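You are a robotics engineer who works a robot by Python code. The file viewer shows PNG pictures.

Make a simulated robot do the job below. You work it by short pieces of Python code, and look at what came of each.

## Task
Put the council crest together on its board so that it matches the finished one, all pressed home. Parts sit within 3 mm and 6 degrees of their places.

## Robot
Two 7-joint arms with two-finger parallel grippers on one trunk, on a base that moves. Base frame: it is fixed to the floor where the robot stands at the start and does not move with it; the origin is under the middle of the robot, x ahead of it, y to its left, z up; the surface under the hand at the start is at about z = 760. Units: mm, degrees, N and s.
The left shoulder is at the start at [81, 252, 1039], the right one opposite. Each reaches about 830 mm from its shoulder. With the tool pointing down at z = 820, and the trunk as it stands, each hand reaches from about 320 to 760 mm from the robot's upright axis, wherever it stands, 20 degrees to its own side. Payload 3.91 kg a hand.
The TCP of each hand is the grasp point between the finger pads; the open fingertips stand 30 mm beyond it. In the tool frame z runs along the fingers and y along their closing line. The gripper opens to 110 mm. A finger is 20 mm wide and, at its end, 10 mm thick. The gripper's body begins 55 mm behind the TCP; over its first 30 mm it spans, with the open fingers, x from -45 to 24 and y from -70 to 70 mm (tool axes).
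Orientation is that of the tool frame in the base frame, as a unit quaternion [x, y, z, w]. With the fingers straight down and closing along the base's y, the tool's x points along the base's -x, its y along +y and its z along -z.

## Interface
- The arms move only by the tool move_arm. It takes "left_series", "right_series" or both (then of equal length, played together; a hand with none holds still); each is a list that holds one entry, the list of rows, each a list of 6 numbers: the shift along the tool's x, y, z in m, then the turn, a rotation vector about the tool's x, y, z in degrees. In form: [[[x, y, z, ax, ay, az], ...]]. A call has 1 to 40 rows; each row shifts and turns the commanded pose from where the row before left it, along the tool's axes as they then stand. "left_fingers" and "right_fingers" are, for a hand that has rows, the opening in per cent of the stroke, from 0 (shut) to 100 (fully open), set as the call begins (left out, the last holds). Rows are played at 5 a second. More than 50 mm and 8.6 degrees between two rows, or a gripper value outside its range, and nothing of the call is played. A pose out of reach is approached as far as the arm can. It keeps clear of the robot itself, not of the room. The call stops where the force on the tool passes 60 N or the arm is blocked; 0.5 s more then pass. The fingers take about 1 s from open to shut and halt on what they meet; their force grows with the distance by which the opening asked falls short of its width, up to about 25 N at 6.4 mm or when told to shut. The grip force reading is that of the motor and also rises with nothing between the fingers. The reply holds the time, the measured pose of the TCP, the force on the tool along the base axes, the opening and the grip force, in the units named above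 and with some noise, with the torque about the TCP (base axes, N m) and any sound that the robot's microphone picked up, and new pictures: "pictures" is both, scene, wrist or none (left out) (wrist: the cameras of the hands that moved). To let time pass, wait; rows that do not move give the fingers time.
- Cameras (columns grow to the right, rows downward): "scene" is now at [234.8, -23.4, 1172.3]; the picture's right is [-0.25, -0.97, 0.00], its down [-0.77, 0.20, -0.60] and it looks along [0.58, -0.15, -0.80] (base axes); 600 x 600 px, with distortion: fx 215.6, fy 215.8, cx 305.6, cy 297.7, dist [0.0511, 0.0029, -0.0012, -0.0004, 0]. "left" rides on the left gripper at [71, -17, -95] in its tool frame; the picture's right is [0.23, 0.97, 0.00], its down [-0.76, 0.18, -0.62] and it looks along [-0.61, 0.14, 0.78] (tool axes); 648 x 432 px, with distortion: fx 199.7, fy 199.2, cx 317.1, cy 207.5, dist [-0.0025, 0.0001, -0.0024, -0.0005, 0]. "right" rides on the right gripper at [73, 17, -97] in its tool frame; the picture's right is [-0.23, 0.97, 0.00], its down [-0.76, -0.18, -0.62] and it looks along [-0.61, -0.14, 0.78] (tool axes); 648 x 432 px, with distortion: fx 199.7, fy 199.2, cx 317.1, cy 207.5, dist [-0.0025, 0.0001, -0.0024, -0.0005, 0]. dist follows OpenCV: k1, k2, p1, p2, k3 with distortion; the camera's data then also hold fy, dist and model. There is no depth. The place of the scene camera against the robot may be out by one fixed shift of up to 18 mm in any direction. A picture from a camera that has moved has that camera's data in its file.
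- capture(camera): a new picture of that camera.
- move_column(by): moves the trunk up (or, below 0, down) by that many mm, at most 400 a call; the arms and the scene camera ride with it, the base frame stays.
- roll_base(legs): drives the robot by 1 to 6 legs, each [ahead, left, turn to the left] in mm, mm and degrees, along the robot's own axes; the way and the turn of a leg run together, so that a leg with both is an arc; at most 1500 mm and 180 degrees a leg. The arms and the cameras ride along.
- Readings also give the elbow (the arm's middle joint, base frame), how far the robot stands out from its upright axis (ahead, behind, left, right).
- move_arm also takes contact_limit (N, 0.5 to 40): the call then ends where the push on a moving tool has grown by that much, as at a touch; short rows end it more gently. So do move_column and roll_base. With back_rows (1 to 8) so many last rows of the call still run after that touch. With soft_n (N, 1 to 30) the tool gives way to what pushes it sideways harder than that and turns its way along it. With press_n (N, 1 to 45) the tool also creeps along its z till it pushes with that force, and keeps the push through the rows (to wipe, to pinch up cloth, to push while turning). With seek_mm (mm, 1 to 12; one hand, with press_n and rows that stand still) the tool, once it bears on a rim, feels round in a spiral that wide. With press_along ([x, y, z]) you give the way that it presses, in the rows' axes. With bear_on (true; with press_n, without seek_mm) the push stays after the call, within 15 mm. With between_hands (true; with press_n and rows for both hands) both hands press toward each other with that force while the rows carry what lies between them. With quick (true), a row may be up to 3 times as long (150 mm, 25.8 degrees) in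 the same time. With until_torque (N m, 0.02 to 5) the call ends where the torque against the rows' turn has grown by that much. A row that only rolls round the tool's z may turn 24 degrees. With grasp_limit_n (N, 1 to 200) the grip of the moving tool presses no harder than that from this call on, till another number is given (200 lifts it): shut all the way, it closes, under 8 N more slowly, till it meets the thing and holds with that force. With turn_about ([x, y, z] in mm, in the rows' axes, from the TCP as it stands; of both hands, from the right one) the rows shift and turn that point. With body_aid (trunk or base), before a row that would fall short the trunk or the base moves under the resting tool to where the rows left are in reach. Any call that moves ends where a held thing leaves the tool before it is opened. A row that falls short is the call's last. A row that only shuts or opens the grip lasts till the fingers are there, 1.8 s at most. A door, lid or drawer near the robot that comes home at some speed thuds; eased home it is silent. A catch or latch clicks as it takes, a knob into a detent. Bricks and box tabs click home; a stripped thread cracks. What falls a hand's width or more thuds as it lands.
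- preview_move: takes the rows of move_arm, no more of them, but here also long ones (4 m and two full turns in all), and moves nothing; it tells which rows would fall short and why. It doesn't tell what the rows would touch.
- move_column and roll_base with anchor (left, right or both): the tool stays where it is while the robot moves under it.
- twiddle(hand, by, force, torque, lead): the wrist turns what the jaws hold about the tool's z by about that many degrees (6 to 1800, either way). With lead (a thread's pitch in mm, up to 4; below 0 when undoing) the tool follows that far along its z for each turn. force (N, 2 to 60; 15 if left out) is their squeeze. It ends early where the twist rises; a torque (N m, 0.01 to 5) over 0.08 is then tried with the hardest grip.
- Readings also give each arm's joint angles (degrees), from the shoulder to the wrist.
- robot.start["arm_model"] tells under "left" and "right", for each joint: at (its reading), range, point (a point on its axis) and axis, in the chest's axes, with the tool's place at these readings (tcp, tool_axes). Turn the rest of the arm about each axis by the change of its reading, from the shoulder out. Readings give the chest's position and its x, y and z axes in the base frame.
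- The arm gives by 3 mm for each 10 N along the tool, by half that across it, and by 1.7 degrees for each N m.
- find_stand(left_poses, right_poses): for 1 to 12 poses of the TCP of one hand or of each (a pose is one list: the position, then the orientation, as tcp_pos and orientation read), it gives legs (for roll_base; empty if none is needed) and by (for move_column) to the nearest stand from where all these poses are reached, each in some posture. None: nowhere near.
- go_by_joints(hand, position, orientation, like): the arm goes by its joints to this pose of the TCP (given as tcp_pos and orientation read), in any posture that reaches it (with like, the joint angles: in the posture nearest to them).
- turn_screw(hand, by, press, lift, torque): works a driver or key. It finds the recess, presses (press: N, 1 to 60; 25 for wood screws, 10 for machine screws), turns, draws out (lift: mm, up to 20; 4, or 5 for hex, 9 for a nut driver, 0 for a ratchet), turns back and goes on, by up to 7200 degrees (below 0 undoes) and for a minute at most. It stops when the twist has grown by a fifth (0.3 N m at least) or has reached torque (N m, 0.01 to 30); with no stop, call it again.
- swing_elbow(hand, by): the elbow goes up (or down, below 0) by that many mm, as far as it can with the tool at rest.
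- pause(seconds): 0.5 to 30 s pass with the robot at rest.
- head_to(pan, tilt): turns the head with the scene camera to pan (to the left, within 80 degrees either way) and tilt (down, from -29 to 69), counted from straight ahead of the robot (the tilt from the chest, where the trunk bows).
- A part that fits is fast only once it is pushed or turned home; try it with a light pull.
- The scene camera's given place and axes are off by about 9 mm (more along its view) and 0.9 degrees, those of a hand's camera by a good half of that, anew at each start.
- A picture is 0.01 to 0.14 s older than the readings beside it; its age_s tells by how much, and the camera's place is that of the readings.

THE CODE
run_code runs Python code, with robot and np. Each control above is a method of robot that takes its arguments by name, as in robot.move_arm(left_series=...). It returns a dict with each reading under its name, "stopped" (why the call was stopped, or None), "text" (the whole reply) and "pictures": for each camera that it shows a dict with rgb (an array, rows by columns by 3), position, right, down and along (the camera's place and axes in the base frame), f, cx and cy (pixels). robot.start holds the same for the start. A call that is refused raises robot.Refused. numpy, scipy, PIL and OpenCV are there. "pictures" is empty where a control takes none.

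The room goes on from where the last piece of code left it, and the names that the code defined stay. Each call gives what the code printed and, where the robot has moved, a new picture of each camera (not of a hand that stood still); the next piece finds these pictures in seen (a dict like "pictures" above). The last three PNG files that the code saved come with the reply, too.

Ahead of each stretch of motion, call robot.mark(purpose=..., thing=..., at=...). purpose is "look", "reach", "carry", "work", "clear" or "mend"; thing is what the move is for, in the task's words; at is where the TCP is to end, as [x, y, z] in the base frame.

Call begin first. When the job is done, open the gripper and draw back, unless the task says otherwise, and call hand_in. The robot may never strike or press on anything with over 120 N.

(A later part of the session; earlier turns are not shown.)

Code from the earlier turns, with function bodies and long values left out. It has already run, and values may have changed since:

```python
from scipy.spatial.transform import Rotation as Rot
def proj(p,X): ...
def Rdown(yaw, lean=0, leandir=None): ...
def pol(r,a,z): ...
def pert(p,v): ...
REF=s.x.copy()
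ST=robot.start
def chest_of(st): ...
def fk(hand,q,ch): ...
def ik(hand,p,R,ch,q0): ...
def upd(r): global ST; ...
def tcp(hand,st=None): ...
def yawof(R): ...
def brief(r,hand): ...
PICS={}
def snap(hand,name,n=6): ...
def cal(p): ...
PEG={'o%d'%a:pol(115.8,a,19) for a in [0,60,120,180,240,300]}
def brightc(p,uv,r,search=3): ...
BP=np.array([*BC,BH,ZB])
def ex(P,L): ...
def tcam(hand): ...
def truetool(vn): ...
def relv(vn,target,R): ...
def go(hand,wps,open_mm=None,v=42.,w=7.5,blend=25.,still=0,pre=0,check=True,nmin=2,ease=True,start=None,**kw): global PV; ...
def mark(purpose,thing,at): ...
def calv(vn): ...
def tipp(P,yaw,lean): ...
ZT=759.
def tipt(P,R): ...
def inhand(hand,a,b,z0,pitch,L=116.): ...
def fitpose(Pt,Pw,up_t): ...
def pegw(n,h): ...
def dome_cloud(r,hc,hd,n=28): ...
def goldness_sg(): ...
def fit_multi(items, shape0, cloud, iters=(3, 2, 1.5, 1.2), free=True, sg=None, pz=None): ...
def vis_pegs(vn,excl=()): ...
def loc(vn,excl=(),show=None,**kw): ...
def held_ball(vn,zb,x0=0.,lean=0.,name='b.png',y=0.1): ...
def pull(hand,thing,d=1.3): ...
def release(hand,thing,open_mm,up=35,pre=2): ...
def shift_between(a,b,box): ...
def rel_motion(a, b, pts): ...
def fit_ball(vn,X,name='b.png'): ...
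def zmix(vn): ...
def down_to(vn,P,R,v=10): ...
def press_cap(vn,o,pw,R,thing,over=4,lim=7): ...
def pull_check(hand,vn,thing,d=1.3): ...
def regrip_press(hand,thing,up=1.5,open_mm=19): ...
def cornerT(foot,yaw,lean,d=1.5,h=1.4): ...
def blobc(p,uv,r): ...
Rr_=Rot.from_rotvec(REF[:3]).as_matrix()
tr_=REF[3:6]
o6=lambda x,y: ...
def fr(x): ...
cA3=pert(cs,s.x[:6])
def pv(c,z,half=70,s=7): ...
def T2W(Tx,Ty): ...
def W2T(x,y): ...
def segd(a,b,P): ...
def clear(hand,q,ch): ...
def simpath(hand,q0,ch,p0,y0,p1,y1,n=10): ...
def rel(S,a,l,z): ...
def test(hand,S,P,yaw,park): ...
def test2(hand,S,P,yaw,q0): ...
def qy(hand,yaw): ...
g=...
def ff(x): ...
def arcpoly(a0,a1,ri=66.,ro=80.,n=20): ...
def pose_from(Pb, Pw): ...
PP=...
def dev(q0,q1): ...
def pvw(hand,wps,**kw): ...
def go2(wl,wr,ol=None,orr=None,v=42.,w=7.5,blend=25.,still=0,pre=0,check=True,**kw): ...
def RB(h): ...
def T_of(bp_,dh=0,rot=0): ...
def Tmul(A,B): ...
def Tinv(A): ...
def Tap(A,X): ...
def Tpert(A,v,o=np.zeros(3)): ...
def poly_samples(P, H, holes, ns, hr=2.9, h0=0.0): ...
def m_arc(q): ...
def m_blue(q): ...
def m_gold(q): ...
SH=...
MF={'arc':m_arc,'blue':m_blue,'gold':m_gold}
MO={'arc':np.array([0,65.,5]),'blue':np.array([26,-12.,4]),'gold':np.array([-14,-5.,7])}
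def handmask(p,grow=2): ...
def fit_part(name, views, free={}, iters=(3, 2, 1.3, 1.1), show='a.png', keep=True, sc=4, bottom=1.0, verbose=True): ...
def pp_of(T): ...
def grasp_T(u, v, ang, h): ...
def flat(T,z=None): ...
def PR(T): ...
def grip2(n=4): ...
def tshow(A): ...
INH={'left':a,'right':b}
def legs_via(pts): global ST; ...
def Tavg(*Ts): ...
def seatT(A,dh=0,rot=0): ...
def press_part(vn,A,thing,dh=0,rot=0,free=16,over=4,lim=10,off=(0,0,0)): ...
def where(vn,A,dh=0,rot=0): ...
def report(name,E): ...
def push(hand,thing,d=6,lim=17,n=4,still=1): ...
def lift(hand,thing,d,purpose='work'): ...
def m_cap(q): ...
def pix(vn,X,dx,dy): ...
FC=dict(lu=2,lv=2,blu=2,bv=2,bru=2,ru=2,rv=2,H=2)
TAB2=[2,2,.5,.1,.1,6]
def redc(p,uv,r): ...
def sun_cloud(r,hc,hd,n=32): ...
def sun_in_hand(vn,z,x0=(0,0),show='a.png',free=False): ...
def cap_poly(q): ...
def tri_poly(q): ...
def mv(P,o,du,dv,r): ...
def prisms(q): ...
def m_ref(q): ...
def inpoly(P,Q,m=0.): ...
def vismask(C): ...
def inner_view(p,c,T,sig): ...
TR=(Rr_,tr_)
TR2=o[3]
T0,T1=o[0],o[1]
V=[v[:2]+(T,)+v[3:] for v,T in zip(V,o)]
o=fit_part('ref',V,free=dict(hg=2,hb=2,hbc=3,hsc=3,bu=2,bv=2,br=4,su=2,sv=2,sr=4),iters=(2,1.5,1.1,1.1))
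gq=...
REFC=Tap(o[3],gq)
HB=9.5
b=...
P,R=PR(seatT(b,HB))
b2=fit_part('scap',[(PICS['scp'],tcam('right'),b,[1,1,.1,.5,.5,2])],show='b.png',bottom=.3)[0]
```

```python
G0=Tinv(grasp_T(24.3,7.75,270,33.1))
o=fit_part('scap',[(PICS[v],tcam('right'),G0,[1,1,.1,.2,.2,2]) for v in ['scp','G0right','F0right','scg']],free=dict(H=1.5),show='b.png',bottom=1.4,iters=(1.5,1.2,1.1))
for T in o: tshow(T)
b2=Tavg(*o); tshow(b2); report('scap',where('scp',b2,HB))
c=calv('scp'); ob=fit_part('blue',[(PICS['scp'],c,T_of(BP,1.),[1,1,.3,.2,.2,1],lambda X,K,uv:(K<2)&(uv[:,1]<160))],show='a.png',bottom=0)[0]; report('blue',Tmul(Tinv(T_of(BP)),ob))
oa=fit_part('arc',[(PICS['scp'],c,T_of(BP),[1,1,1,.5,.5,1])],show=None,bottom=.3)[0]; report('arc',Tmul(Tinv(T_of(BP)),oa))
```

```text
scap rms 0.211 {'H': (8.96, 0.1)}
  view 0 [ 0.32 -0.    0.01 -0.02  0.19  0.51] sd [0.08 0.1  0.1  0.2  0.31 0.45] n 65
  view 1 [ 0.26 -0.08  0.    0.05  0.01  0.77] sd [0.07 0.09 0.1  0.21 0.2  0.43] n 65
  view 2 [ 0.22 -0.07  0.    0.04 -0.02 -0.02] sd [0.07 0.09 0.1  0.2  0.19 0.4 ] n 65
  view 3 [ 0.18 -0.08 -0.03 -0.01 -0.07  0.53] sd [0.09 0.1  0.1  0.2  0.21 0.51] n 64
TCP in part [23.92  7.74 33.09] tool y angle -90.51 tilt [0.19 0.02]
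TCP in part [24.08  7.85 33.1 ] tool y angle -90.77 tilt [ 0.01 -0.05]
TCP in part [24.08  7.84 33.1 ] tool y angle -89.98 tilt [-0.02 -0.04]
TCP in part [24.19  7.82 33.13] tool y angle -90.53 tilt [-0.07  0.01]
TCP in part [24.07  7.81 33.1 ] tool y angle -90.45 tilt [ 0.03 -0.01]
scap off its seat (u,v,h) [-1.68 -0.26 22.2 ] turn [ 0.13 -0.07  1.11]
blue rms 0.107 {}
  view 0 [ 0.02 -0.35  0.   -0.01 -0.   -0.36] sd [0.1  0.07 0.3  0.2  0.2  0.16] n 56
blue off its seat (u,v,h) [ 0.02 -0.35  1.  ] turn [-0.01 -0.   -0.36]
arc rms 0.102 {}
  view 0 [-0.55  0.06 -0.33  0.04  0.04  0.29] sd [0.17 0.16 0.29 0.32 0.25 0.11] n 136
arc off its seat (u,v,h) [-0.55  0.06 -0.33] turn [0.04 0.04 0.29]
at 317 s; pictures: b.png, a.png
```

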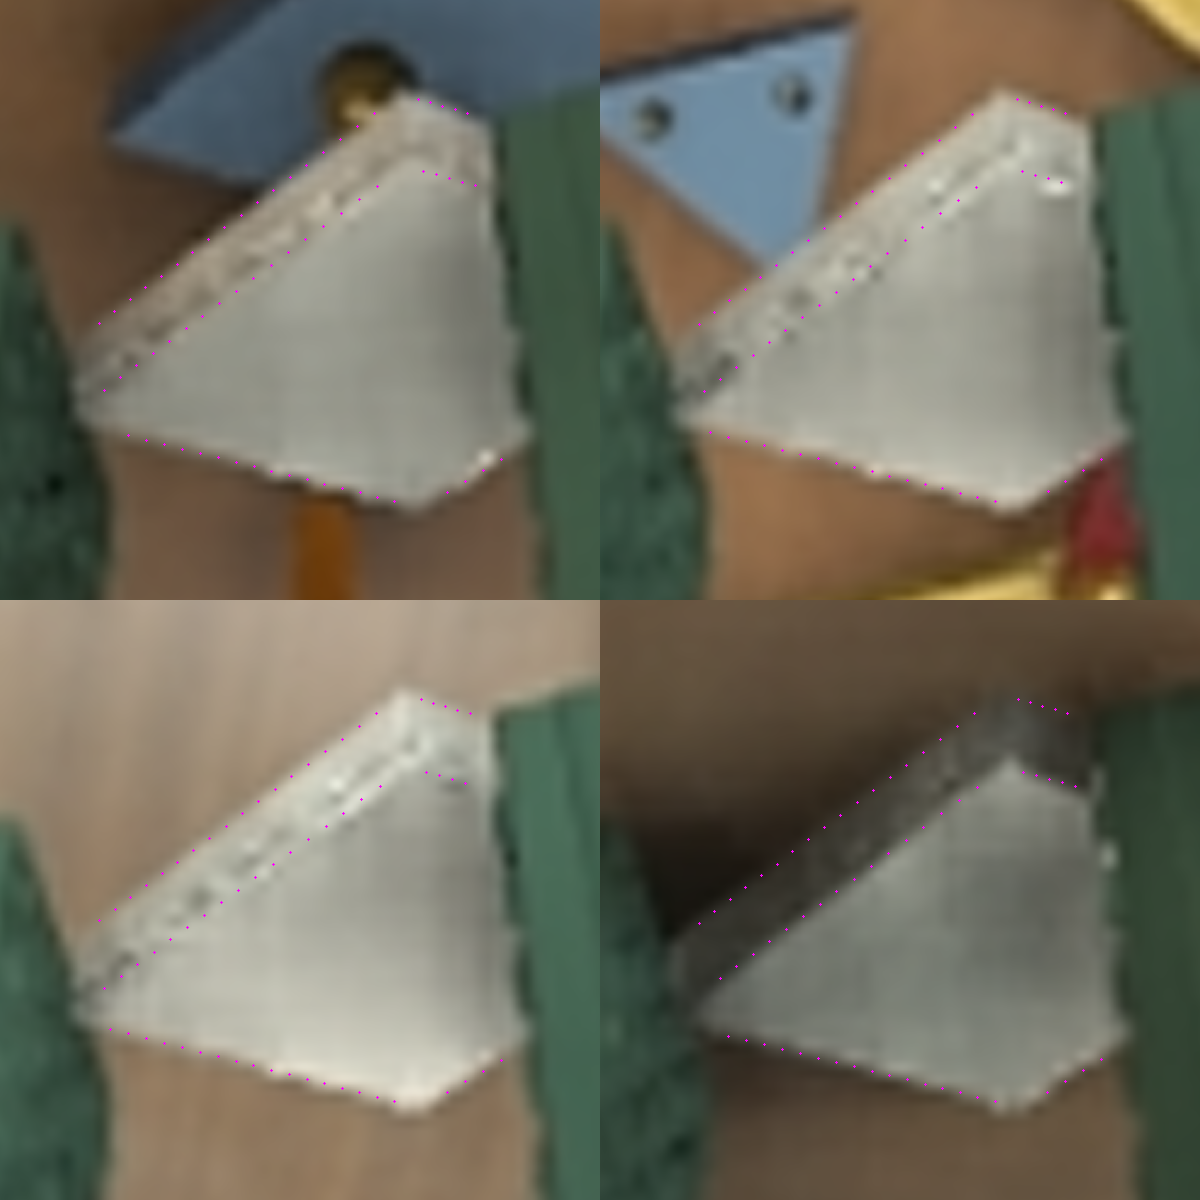

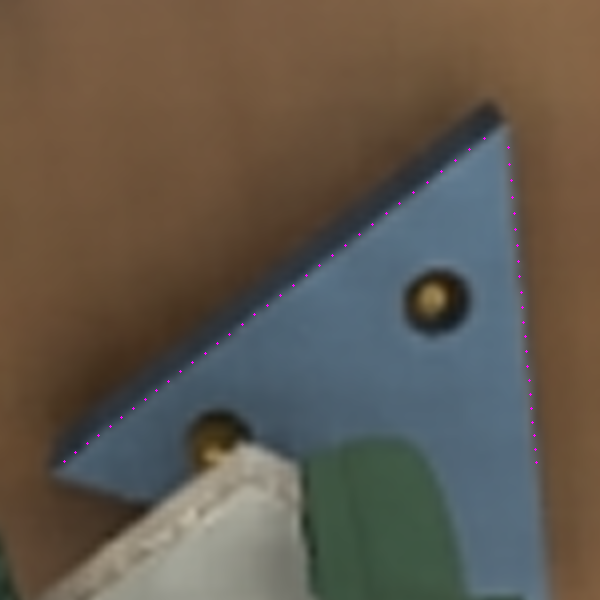

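```python
INH['right']=b2
ok=press_part('scp',b2,'small snow cap',dh=HB,free=8,over=4.5,lim=9); print(ok)
snap('right','sci',10); loc('sci',excl=('bT','bL','r48','r132'),show=None)
b3=fit_part('scap',[(PICS['sci'],tcam('right'),b2,[1,1,.2,.3,.3,2])],show='b.png',bottom=1)[0]; tshow(b3); report('scap',where('sci',b3,HB))
```

```text
seat [525.28  88.3  819.29] 79.86
t=320.1 right p=[526.2  87.2 819.5] yaw=80.02 z=[ 0.001 -0.002 -1.   ] F=[0.2, -0.3, -2.3] M=[0.04, -0.02, -0.03] open=25.1 gf=25.0 q=[96.9, 25.0, -104.4, 95.6, 75.2, -71.7, -15.5] el=[372.6, -161.9, 1113.8] base=[92.3, 260.9, -10.4] chest=[121.9, 256.6, 1200.7] stopped=stopped in row 11 (right hand): the force on the tool changed by as much as was asked; the commanded pose now lies on the row's line, as far along as the tool got
   >> right joints allow a turn about the tool's z of: [220.0, -160.0]
   >> heard: snap
   >> stops so far: 1
   >> stopped in row 11 (right hand): the force on the tool changed by as much as was asked; the commanded pose now lies on the row's line, as far along as the tool got
True
['r252', 'r288', 'r12', 'gT', 'sun']
sci shift [ 0.56 -0.09 -0.89] rot [-0.05 -0.05  0.01] rms 0.21 {}
  true tool [525.38  88.22 818.97] 79.98 [-2.0e-04 -1.9e-03 -1.0e+00]
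scap rms 0.149 {}
  view 0 [-0.03  0.02  0.02  0.    0.1  -0.06] sd [0.11 0.09 0.19 0.29 0.29 0.44] n 65
TCP in part [24.04  7.79 33.09] tool y angle -90.39 tilt [ 0.13 -0.02]
scap off its seat (u,v,h) [ 0.08  0.14 -0.3 ] turn [0.02 0.02 0.06]
at 320 s; pictures: scene, right, b.png
```

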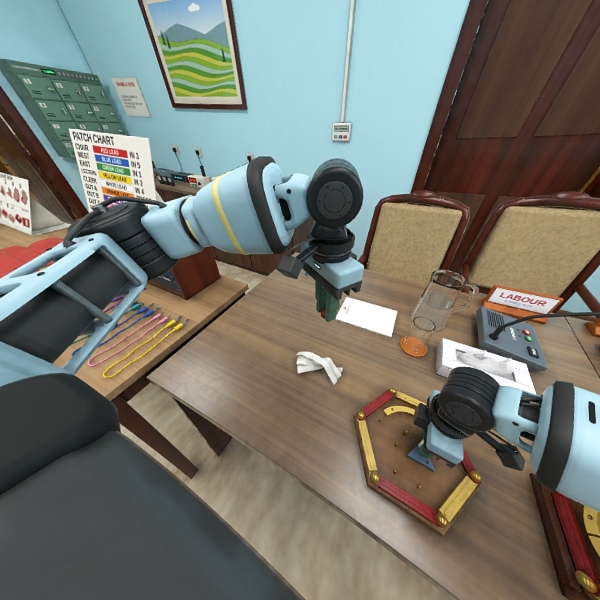

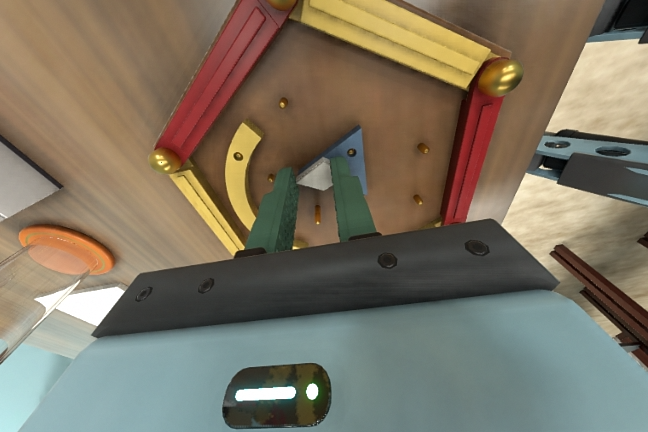

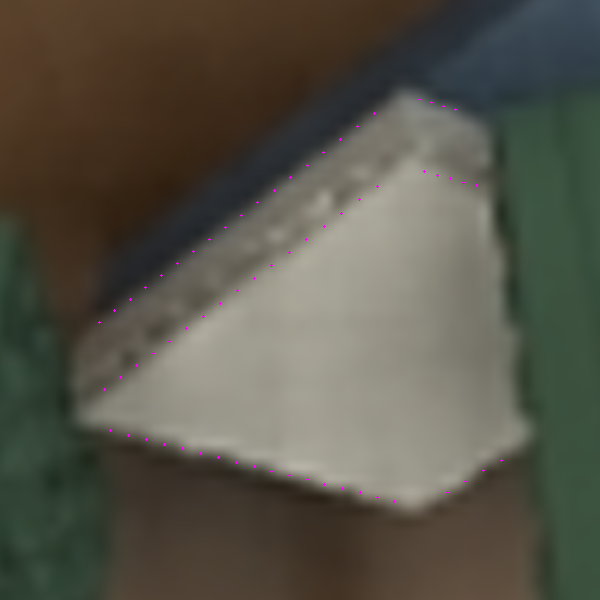

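```python
f=pull('right','small snow cap',0.8)
if f<-1.8:
    release('right','small snow cap',34,up=40)
    snap('right','scr',8)
    oS2=sun_in_hand('G0left',32.4,show=None)
    Sx=W2T(*ST['robot x, y, heading'][:2]); pr,Rr=tcp('right')
    Rs=Rdown(BP[2]-30); Ps=pegw('sun',0)-Rs.apply(oS2); print(Ps); mark('carry','sun',Ps)
    r=go2([(np.r_[Ps[:2]+[10,150],1040],Rs),(np.r_[Ps[:2],900],Rs),(Ps+[0,0,26],Rs)],[(pr+[0,-20,160],Rdown(105)),(rel(Sx,450,-290,1095),Rdown(150))],orr=80,blend=60)
    snap('left','sup',10); loc('sup',excl=('bT','bL','r48','r132','sun'))
    oS3=sun_in_hand('sup',32.4,show='b.png')
```

```text
t=321.2 right p=[526.1  86.7 819.5] yaw=80.02 z=[ 0.001 -0.002 -1.   ] F=[-0.9, 2.2, -3.2] M=[0.08, 0.02, -0.02] open=25.1 gf=25.1 q=[96.8, 25.2, -104.4, 95.6, 75.2, -71.6, -15.7] el=[374.6, -161.7, 1112.9] base=[92.3, 260.9, -10.4] chest=[121.0, 256.7, 1202.4] stopped=None
   >> right joints allow a turn about the tool's z of: [220.0, -150.0]
   >> stops so far: 1
t=323.0 right p=[526.3  86.1 862.1] yaw=79.86 z=[ 0.001 -0.002 -1.   ] F=[-0.1, -0.3, 0.0] M=[0.0, -0.01, 0.03] open=34.5 gf=0.0 q=[100.2, 26.7, -101.8, 99.3, 78.1, -75.5, -15.0] el=[374.7, -168.6, 1138.2] base=[92.3, 260.9, -10.4] chest=[120.8, 256.6, 1202.5] stopped=None
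   >> right joints allow a turn about the tool's z of: [190.0, -150.0]
   >> stops so far: 1
sun in hand [-0.29 -0.21 32.4 ] [10.41  6.91  5.34] 0.1
[558.9059391   82.95228255 809.08431284]
t=325.9 left p=[558.   82.6 836. ] yaw=-39.88 z=[-0.003 -0.003 -1.   ] F=[-0.8, 0.1, -0.2] M=[0.02, 0.01, 0.02] open=19.8 gf=24.8 q=[91.7, -7.9, -93.8, 59.1, 74.8, -79.6, 39.1] el=[476.4, 373.4, 1090.4] base=[92.3, 260.9, -10.4] chest=[121.7, 257.0, 1202.2] stopped=None
   >> left joints allow a turn about the tool's z of: [210.0, -150.0]
   >> right joints allow a turn about the tool's z of: [280.0, -60.0]
   >> stops so far: 1
t=325.9 right p=[ 486.6 -102.2 1094.6] yaw=149.98 z=[-0.004  0.009 -1.   ] F=[-0.7, 0.6, 0.6] M=[0.01, 0.03, 0.0] open=79.8 gf=0.0 q=[120.9, 57.4, -87.7, 110.3, 99.7, -98.3, -106.2] el=[248.0, -289.5, 1232.8] base=[92.3, 260.9, -10.4] chest=[121.7, 257.0, 1202.2] stopped=None
   >> left joints allow a turn about the tool's z of: [210.0, -150.0]
   >> right joints allow a turn about the tool's z of: [280.0, -60.0]
   >> stops so far: 1
['r168', 'r12', 'gT', 'gL']
sup shift [ 0.91  0.33 -0.94] rot [-0.01  0.04  0.15] rms 0.26 {'gT_t': 0.8}
  true tool [558.72  84.36 836.39] -39.78 [-0.004  -0.0028 -1.    ]
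sun in hand [-0.25 -0.19 32.4 ] [10.41  6.91  5.34] 0.09
at 326 s; pictures: scene, right, left, b.png
```

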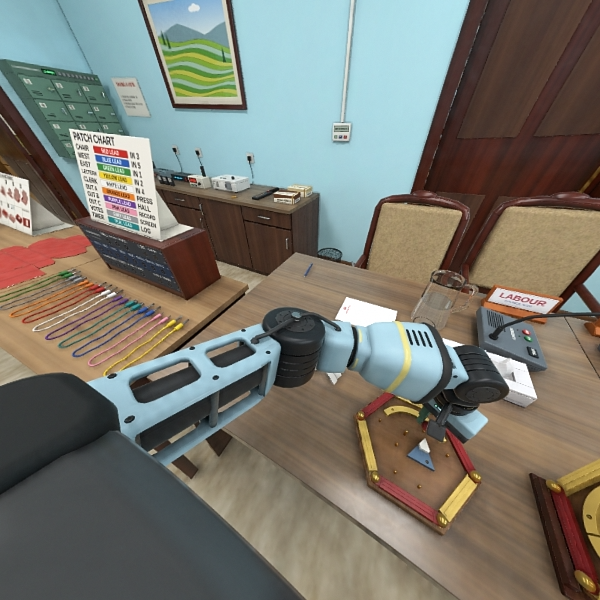

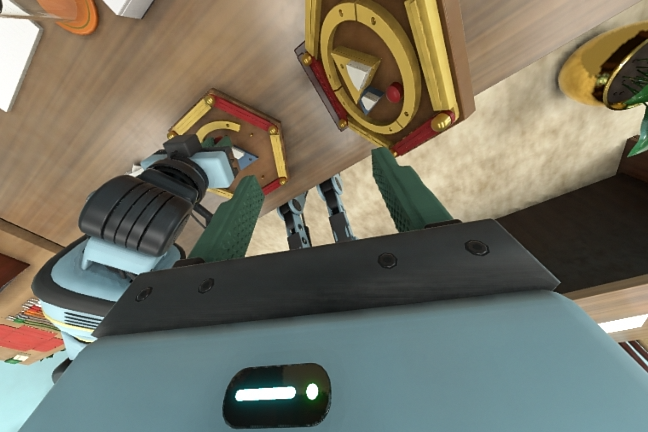

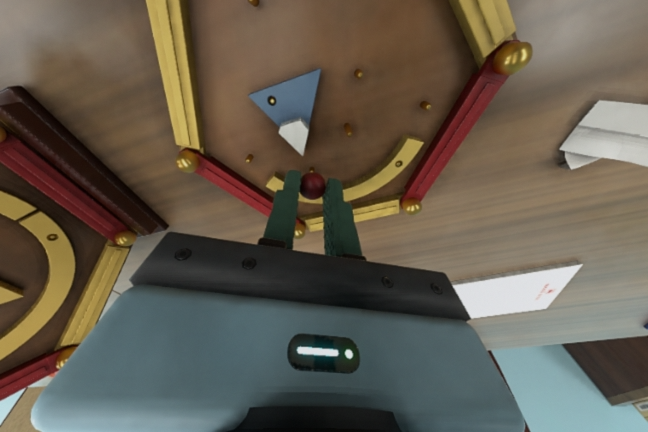

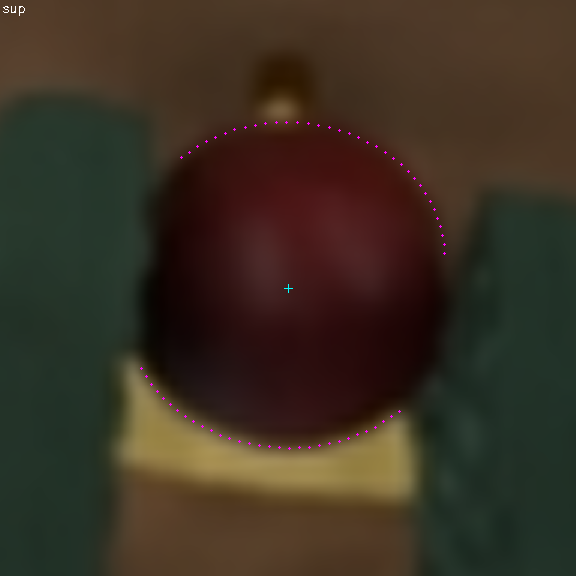

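```python
c=calv('sup'); p=PICS['sup']
print('sun peg top predicted',proj(c,pegw('sun',PEG['sun'][2])).round(2),'seen',brightc(p,proj(c,pegw('sun',PEG['sun'][2]))[0],1.3,2))
for nm,dh,mk in [('arc',0,None),('scap',HB,None)]:
    ob=fit_part(nm,[(p,c,T_of(BP,dh-.3),[1,1,.2,.2,.2,2],lambda X,K,uv:np.hypot(uv[:,0]-313,uv[:,1]-186)>16)],show=None,bottom=.3,verbose=False)[0]; report(nm,Tmul(Tinv(T_of(BP,dh)),ob))
oS=np.array([-.2,-.15,32.4])
ok=press_cap('sup',oS,pegw('sun',0),Rs,'sun',over=4.5,lim=9); print(ok)
snap('left','sui',8); loc('sui',excl=('bT','bL','r48','r132','sun'),show=None)
pt,Rt=truetool('sui'); print('sun off its seat',(pt+Rt.apply(sun_in_hand('sui',32.4,show='b.png'))-pegw('sun',0)).round(2))
```

```text
sun peg top predicted [[311.27 171.68]] seen (array([311.07062727, 171.10227604]), np.float32(66.68029))
arc off its seat (u,v,h) [-0.48 -0.32 -0.33] turn [-0.09  0.06  0.33]
scap off its seat (u,v,h) [ 0.02  0.33 -0.31] turn [-0.06  0.01  0.05]
seat [558.94  82.85 809.08]
t=329.5 left p=[559.5  81.8 810. ] yaw=-39.62 z=[ 0.004 -0.001 -1.   ] F=[-0.8, -1.0, -0.3] M=[0.02, 0.04, -0.03] open=19.8 gf=25.1 q=[89.0, -9.5, -94.6, 54.8, 72.9, -77.3, 37.7] el=[462.4, 363.4, 1077.1] base=[92.3, 260.9, -10.4] chest=[121.7, 257.0, 1202.2] stopped=stopped in row 16 (left hand): the force on the tool changed by as much as was asked; the commanded pose now lies on the row's line, as far along as the tool got
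   >> left joints allow a turn about the tool's z of: [210.0, -140.0]
   >> heard: snap
   >> stops so far: 1
   >> stopped in row 16 (left hand): the force on the tool changed by as much as was asked; the commanded pose now lies on the row's line, as far along as the tool got
True
['r168', 'r12', 'gT', 'gL']
sui shift [ 0.15  1.2  -1.16] rot [0.01 0.09 0.14] rms 0.3 {'gT_t': 0.7}
  true tool [558.79  82.86 809.31] -39.42 [ 2.6e-03 -4.0e-04 -1.0e+00]
sun in hand [-0.18 -0.34 32.4 ] [10.41  6.91  5.34] 0.33
sun off its seat [-0.2  -0.13  0.22]
at 329 s; pictures: scene, left, b.png
```

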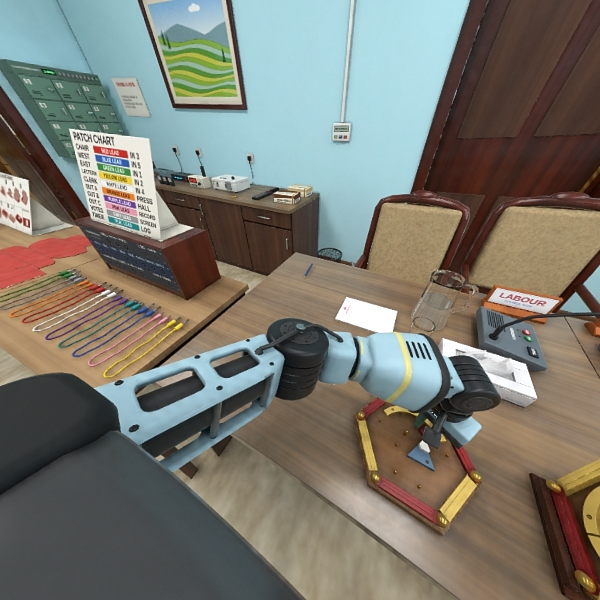

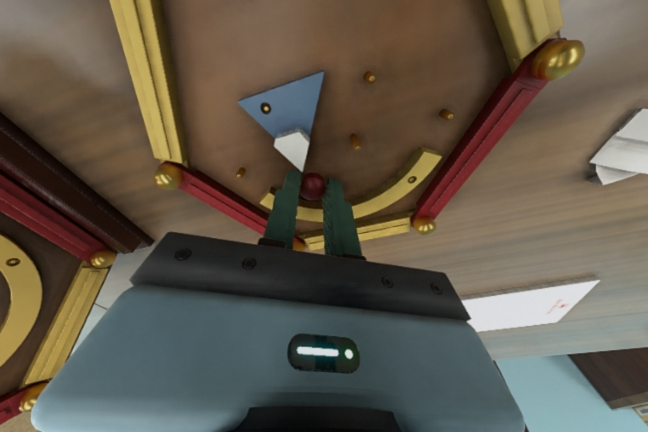

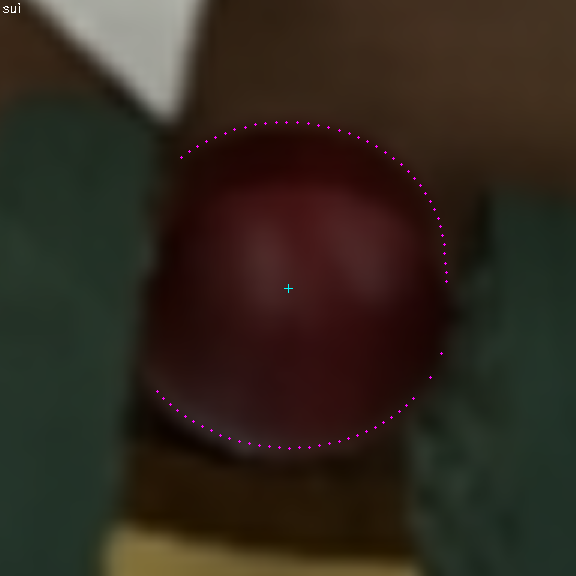

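```python
f=pull('left','sun',1.6)
snap('left','suj',8)
if f<-1.8:
    release('left','sun',26,up=40)
    snap('left','sur',8)
    Sx=W2T(*ST['robot x, y, heading'][:2]); pl,Rl=tcp('left')
    mark('reach','big snow cap (left hand) and gold mountain (right hand)',[368,-450,792])
    r=go('left',[(pl+[-5,40,110],Rdown(-60)),(rel(Sx,440,190,1095),Rdown(-110))],open_mm=50,blend=60)
    S1=np.array([30,-610.])
    if r['stopped'] is None and min(ST['left_elbow'][2],ST['right_elbow'][2])>1130:
        r=upd(robot.roll_base(legs=legs_via([S1]))); brief(r,'left'); brief(r,'right'); print(W2T(*ST['robot x, y, heading'][:2]))
```

```text
t=330.5 left p=[559.7  81.4 810. ] yaw=-39.62 z=[ 0.  0. -1.] F=[-1.4, 2.0, -2.9] M=[0.02, 0.02, 0.02] open=19.8 gf=25.6 q=[89.0, -9.8, -94.6, 54.5, 73.0, -77.4, 37.5] el=[462.3, 363.6, 1073.9] base=[92.3, 260.9, -10.4] chest=[121.9, 257.1, 1202.2] stopped=None
   >> left joints allow a turn about the tool's z of: [210.0, -140.0]
   >> stops so far: 1
t=332.4 left p=[558.9  82.4 850.2] yaw=-39.41 z=[ 0.003  0.001 -1.   ] F=[0.2, 0.8, -0.2] M=[0.01, 0.06, 0.01] open=25.7 gf=0.1 q=[92.3, -7.8, -92.0, 60.1, 74.0, -81.7, 40.0] el=[476.1, 374.6, 1094.1] base=[92.3, 260.9, -10.4] chest=[121.8, 257.0, 1202.2] stopped=None
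   >> left joints allow a turn about the tool's z of: [210.0, -140.0]
   >> stops so far: 1
t=335.3 left p=[ 559.9  372.1 1096.1] yaw=-110.36 z=[-0.001  0.002 -1.   ] F=[0.1, -0.2, 0.4] M=[0.01, 0.01, 0.02] open=49.6 gf=0.1 q=[111.5, 43.3, -75.9, 111.9, 96.9, -103.7, -30.5] el=[480.1, 660.3, 1212.8] base=[92.3, 260.9, -10.4] chest=[121.2, 257.0, 1203.6] stopped=None
   >> left joints allow a turn about the tool's z of: [140.0, -200.0]
   >> stops so far: 1
t=343.1 left p=[ 399.3 -487.8 1095.6] yaw=-109.47 z=[ 0.  0. -1.] F=[0.1, -0.3, -0.3] M=[0.0, 0.0, 0.01] open=49.6 gf=0.0 q=[111.4, 43.3, -75.9, 111.9, 96.8, -103.6, -30.6] el=[315.4, -200.4, 1210.5] base=[-63.7, -602.4, -9.5] chest=[-38.2, -608.0, 1203.6] stopped=None
   >> stops so far: 1
t=343.1 right p=[ 334.  -961.2 1093.5] yaw=150.56 z=[-0.003  0.005 -1.   ] F=[1.0, -0.1, -0.6] M=[-0.01, 0.0, 0.0] open=79.8 gf=0.1 q=[120.5, 57.3, -87.9, 110.2, 99.5, -98.1, -106.1] el=[98.5, -1150.2, 1233.8] base=[-63.7, -602.4, -9.5] chest=[-38.2, -608.0, 1203.6] stopped=None
   >> stops so far: 1
[  39.02521216 -604.50019257]
at 343 s; pictures: scene, right, left
```

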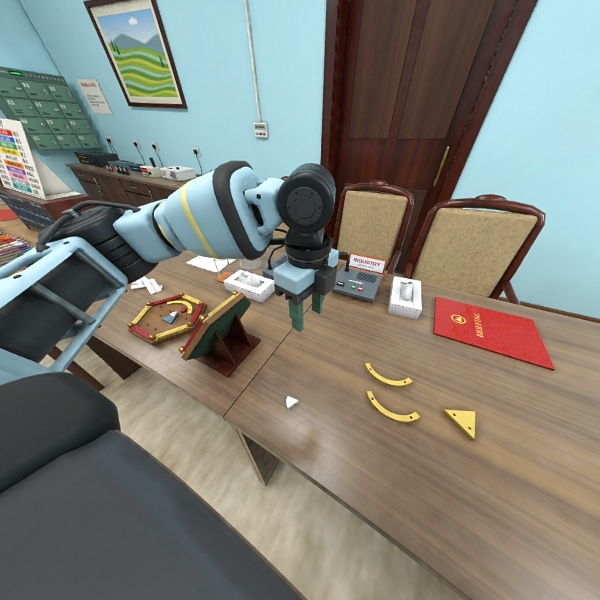

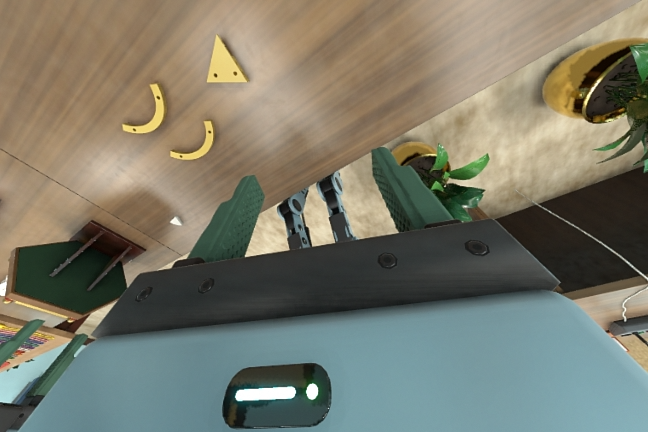

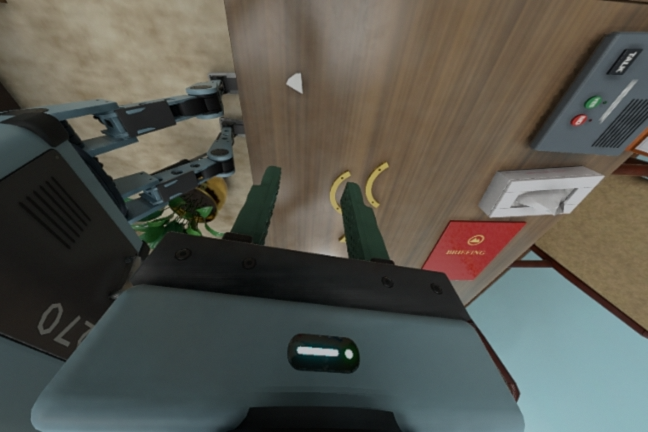

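```python
snap('right','H0right',8); snap('left','H0left',8)
PP['bcap']=pp_of(fit_part('bcap',[(PICS['H0left'],cal(PICS['H0left']),T_of(PP['bcap']),[3,3,.3,.1,.1,2])],show=None)[0]); PP['bcap'][3]=ZT
PP['gold']=pp_of(fit_part('gold',[(PICS['H0right'],cal(PICS['H0right']),T_of(PP['gold']),[3,3,.3,.1,.1,2])],show=None)[0]); PP['gold'][3]=ZT
GC=grasp_T(-13.5,19.5,90,33.); GG=grasp_T(-17,4,270,35.)
tC=Tmul(T_of(PP['bcap']),GC); tG=Tmul(T_of(PP['gold']),GG); print(tC[1].round(1),yawof(PR(tC)[1]),tG[1].round(1),yawof(PR(tG)[1]))
ch=chest_of(ST); q=np.array(ST['left_joint angles']); p0=tcp('left')[0]
for t in np.linspace(0,1,8)[1:]:
    q,e=ik('left',p0*(1-t)+tC[1]*t,Rdown(-110-46*t),ch,q); print(round(t,2),clear('left',q,ch),fk('left',q,ch)[2][3].round())
mark('reach','big snow cap (left hand) and gold mountain (right hand)',np.r_[tC[1][:2],850])
r=go2([(np.r_[tC[1][:2],850],PR(tC)[1])],[(np.r_[tG[1][:2],850],PR(tG)[1])],ol=48,orr=80)
print(clear('left',np.array(ST['left_joint angles']),chest_of(ST)))
snap('left','bch',10); snap('right','goh',10)
oc=fit_part('bcap',[(PICS[v],cal(PICS[v]),T_of(PP['bcap']),TAB2) for v in ['bch','sud','suh']],free=FC,iters=(2.5,2,1.5,1.2,1.1),show='a.png')
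og=fit_part('gold',[(PICS[v],cal(PICS[v]),T_of(PP['gold']),[2,2,.5,.1,.1,2]) for v in ['goh','H0right','B1right','A0right']],free=dict(au=1,av=1,lu=1,lv=1,ru=1,rv=1,H=2,hr=.3),bottom=.5,show='b.png')
print(pp_of(oc[0]).round(2),pp_of(og[0]).round(2))
```

```text
bcap rms 0.125 {}
  view 0 [ 0.99 -0.7   0.07  0.   -0.    0.38] sd [0.12 0.12 0.31 0.1  0.1  0.59] n 56
gold rms 0.204 {}
  view 0 [-0.03  1.54 -1.41 -0.05  0.02  0.09] sd [0.11 0.32 0.83 0.12 0.1  0.13] n 212
[ 370.1 -452.3  792. ] -155.4610050938213 [ 468.6 -862.6  794. ] -194.31978477356
0.14 [147, 157, 182] [ 308. -191. 1190.]
0.29 [132, 141, 168] [ 302. -184. 1170.]
0.43 [120, 124, 161] [ 296. -178. 1152.]
0.57 [110, 108, 157] [ 290. -174. 1135.]
0.71 [101, 92, 153] [ 284. -173. 1118.]
0.86 [92, 74, 148] [ 280. -174. 1102.]
1.0 [84, 58, 144] [ 276. -177. 1086.]
t=345.6 left p=[ 370.6 -451.4  849.5] yaw=-155.29 z=[-0.001  0.004 -1.   ] F=[0.3, -0.4, -0.3] M=[0.0, -0.02, -0.01] open=47.7 gf=0.0 q=[88.4, 49.9, -92.1, 115.4, 69.1, -79.6, -78.5] el=[273.4, -166.3, 1106.3] base=[-63.7, -602.2, -9.5] chest=[-37.9, -607.8, 1203.1] stopped=None
   >> left joints allow a turn about the tool's z of: [90.0, -260.0]
   >> right joints allow a turn about the tool's z of: [300.0, -40.0]
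   >> stops so far: 1
t=345.6 right p=[ 469.6 -862.2  850. ] yaw=165.86 z=[ 0.     0.004 -1.   ] F=[0.6, 0.0, 0.2] M=[0.0, 0.01, 0.04] open=79.8 gf=0.1 q=[97.0, 26.1, -96.3, 72.9, 82.1, -75.0, -126.5] el=[223.9, -1026.0, 1123.7] base=[-63.7, -602.2, -9.5] chest=[-37.9, -607.8, 1203.1] stopped=None
   >> left joints allow a turn about the tool's z of: [90.0, -260.0]
   >> right joints allow a turn about the tool's z of: [300.0, -40.0]
   >> stops so far: 1
[100, 80, 142]
bcap rms 0.106 {'lu': (-29.56, 0.27), 'lv': (7.11, 0.23), 'blu': (-20.9, 0.34), 'bv': (2.98, 0.16), 'bru': (-4.96, 0.57), 'ru': (3.46, 0.28), 'rv': (7.11, 0.27), 'H': (8.28, 0.36)}
  view 0 [ 1.88 -0.89 -0.17  0.    0.   -0.15] sd [0.34 0.16 0.48 0.1  0.1  0.57] n 74
  view 1 [ 0.82 -0.31 -0.12 -0.   -0.    0.  ] sd [0.51 0.13 0.39 0.1  0.1  0.46] n 79
  view 2 [-0.9   0.07  0.36  0.01  0.01 -0.36] sd [0.5  0.13 0.51 0.1  0.1  0.5 ] n 79
gold rms 0.12 {'au': (-14.08, 0.16), 'av': (35.7, 0.16), 'lu': (-47.68, 0.17), 'lv': (-27.96, 0.16), 'ru': (24.9, 0.17), 'rv': (-28.01, 0.2), 'H': (15.38, 0.45), 'hr': (2.93, 0.04)}
  view 0 [-1.9  -0.41  0.3  -0.01  0.02 -0.01] sd [0.19 0.08 0.43 0.1  0.1  0.2 ] n 212
  view 1 [-0.09 -0.12 -1.22 -0.02  0.02 -0.09] sd [0.15 0.45 1.07 0.1  0.1  0.23] n 212
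  view 2 [-2.04 -1.46  0.11  0.01 -0.02 -0.16] sd [0.32 0.23 0.5  0.1  0.1  0.29] n 166
  view 3 [-1.7  -0.13  0.09 -0.01 -0.01 -0.02] sd [0.37 0.82 0.48 0.1  0.1  0.34] n 212
[ 347.67 -440.12  -65.61  758.83] [ 482.17 -870.6    75.67  759.3 ]
at 346 s; pictures: scene, right, left, a.png, b.png
```

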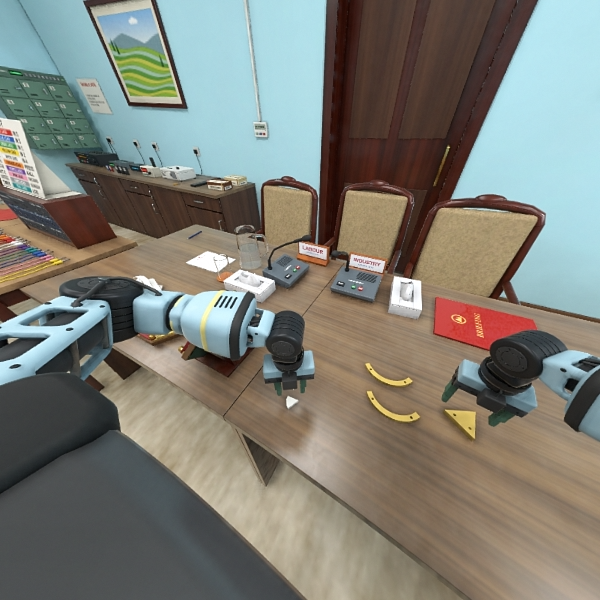

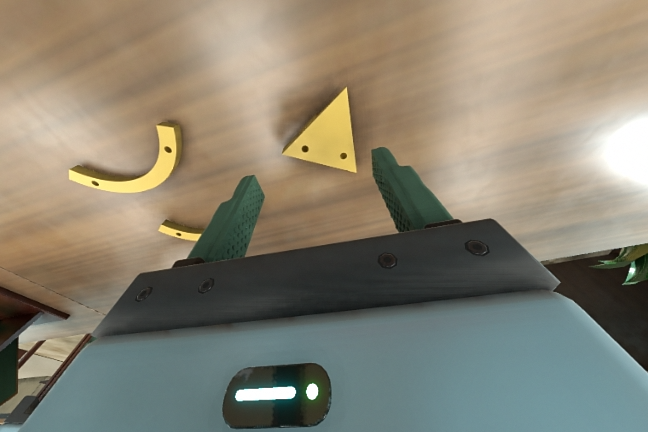

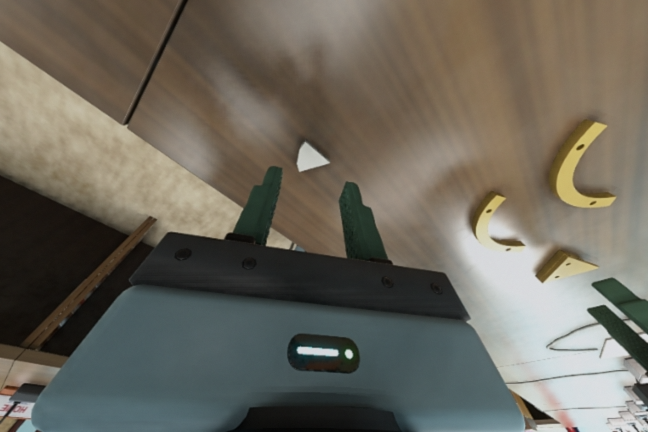

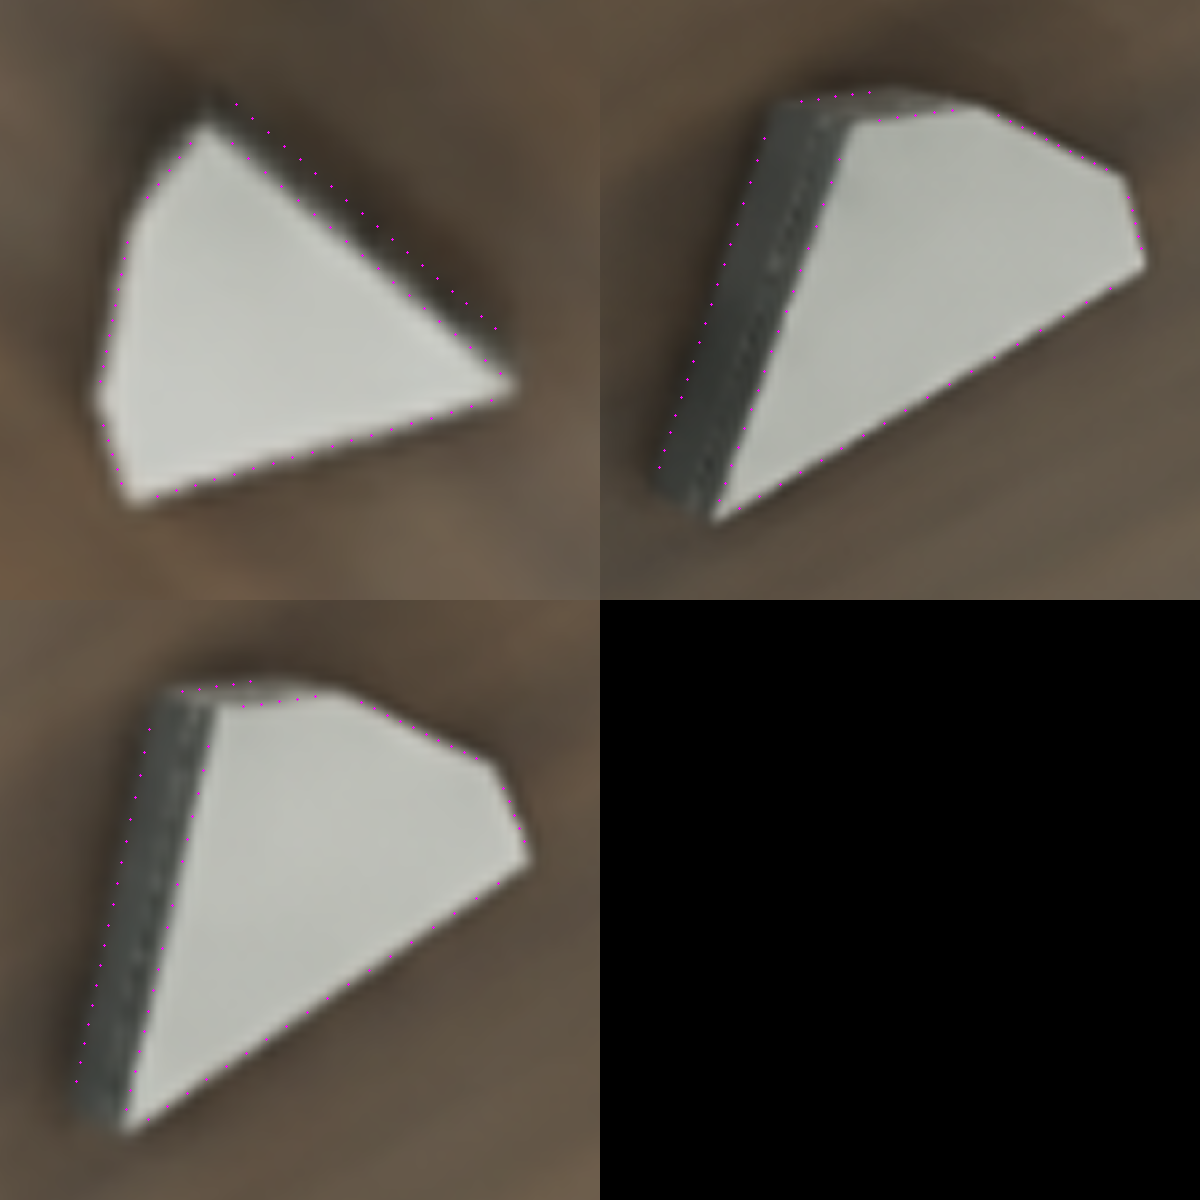

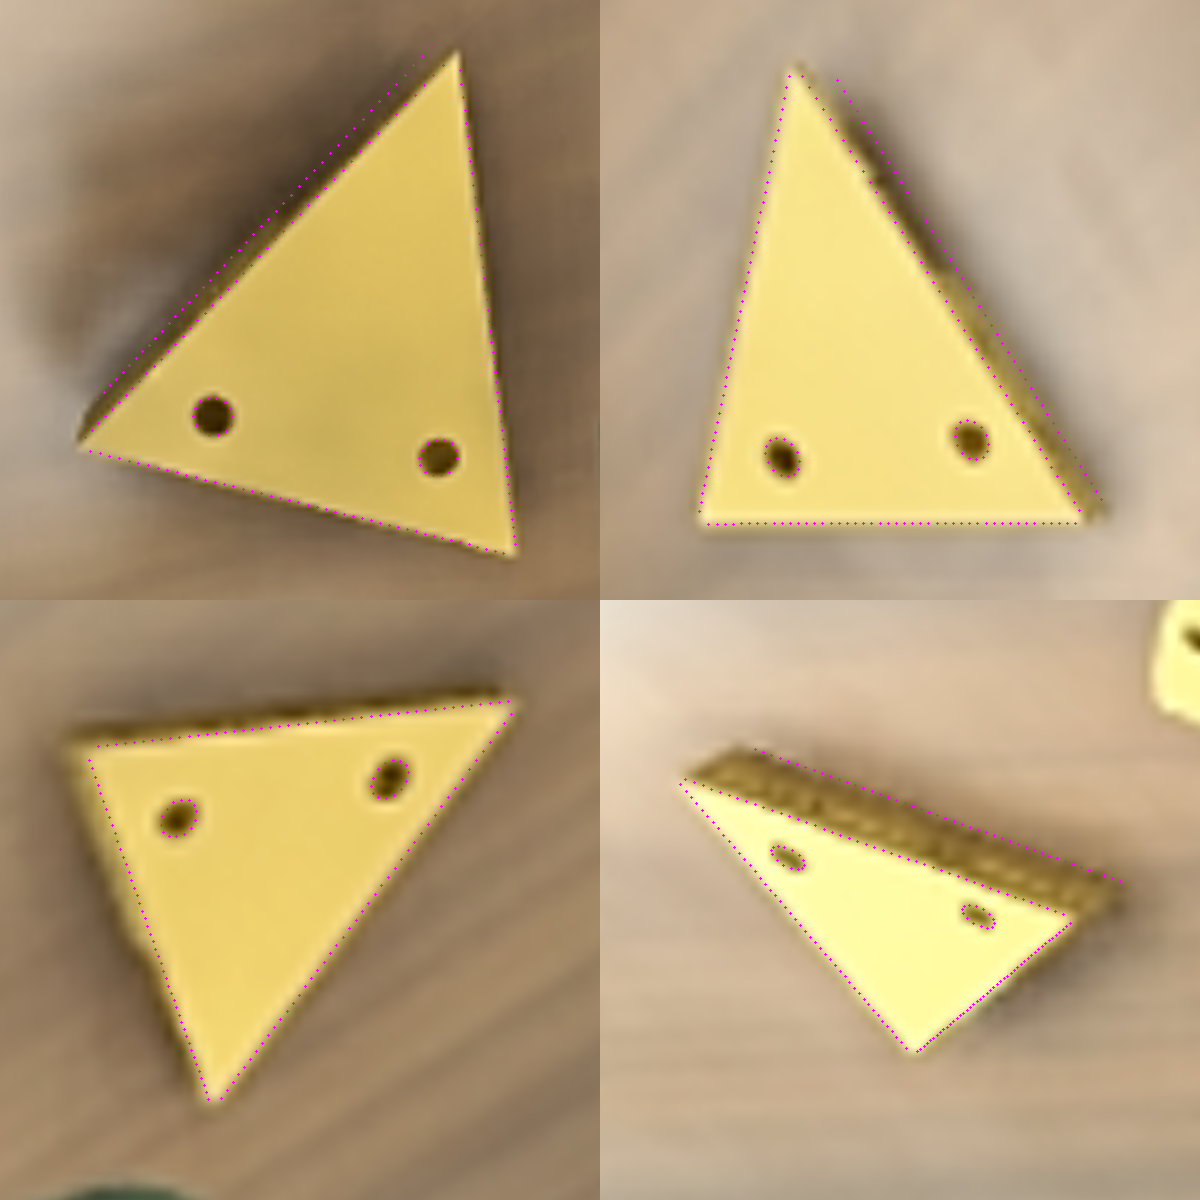

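```python
SH['bcap']['H']=9.
GC=grasp_T(-13.5,19.5,90,32.7); GG=grasp_T(-17.3,3.9,270,35.)
tC=Tmul(flat(oc[0],759.2),GC); tG=Tmul(flat(og[0],759.3),GG)
wl=relv('bch',*PR(tC)); wr=relv('goh',*PR(tG)); print(wl[0].round(1),wr[0].round(1))
print(truetool('bch')[0].round(1),PICS['bch']['tcp'],truetool('goh')[0].round(1),PICS['goh']['tcp'])
mark('reach','big snow cap (left hand) and gold mountain (right hand)',wl[0])
r=go2([wl],[wr],v=14)
print(clear('left',np.array(ST['left_joint angles']),chest_of(ST)))
snap('left','bcd',8); snap('right','god',8)
zl=zmix('bcd')-759.2; print(zl,zmix('god')-759.2)
a=fit_part('bcap',[(PICS['bcd'],tcam('left'),Tinv(grasp_T(-13.5,19.5,90,zl)),[2,2,.3,.3,.3,3])])[0]; tshow(a)
b=fit_part('gold',[(PICS['god'],tcam('right'),Tinv(GG),[2,2,1,.3,.3,3])],show='b.png',bottom=0)[0]; tshow(b)
if np.abs(Tinv(a)[1]-GC[1]).max()<1.6 and np.abs(Tinv(b)[1]-GG[1]).max()<1.6:
    grip2(4); snap('left','bcg',10); snap('right','gog',10)
    a=fit_part('bcap',[(PICS['bcg'],tcam('left'),a,[2,2,.2,.3,.3,3])])[0]; tshow(a)
    b=fit_part('gold',[(PICS['gog'],tcam('right'),b,[2,2,.5,.4,.4,3])],show='b.png',bottom=0)[0]; tshow(b); INH={'left':a,'right':b}
```

```text
[ 369.  -453.4  792.4] [ 468.5 -864.1  794.6]
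[ 369.6 -450.3  849. ] [ 370.6 -451.4  849.5] [ 467.5 -860.6  849.7] [ 469.6 -862.2  850. ]
t=347.5 left p=[ 368.9 -453.   793.1] yaw=-155.76 z=[-0.002 -0.002 -1.   ] F=[0.1, 0.1, -0.3] M=[0.03, 0.02, 0.01] open=47.7 gf=0.0 q=[82.6, 47.4, -94.3, 109.8, 63.5, -73.9, -79.7] el=[275.4, -177.5, 1081.5] base=[-63.7, -602.2, -9.5] chest=[-38.2, -607.7, 1203.7] stopped=None
   >> left joints allow a turn about the tool's z of: [100.0, -300.0]
   >> right joints allow a turn about the tool's z of: [300.0, -40.0]
   >> stops so far: 1
t=347.5 right p=[ 468.7 -864.2  795.6] yaw=165.86 z=[ 0.     0.002 -1.   ] F=[-0.3, 0.2, 0.3] M=[-0.01, -0.03, -0.02] open=79.8 gf=0.0 q=[92.4, 23.5, -98.4, 66.7, 80.7, -69.5, -128.9] el=[221.7, -1011.7, 1097.7] base=[-63.7, -602.2, -9.5] chest=[-38.2, -607.7, 1203.7] stopped=None
   >> left joints allow a turn about the tool's z of: [100.0, -300.0]
   >> right joints allow a turn about the tool's z of: [300.0, -40.0]
   >> stops so far: 1
[85, 58, 144]
34.94558082658364 36.18407552524127
bcap rms 0.078 {}
  view 0 [-0.48  0.01 -0.18  0.01  0.07  0.21] sd [0.19 0.05 0.3  0.28 0.28 0.29] n 79
TCP in part [-13.03  19.49  35.13] tool y angle 89.79 tilt [ 0.07 -0.01]
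gold rms 0.139 {}
  view 0 [-0.07 -0.3  -1.15 -0.16  0.03 -0.12] sd [0.09 0.04 0.16 0.23 0.23 0.08] n 166
TCP in part [-17.27   4.12  36.18] tool y angle -89.88 tilt [0.03 0.16]
at 347 s; pictures: scene, right, left, a.png, b.png
```

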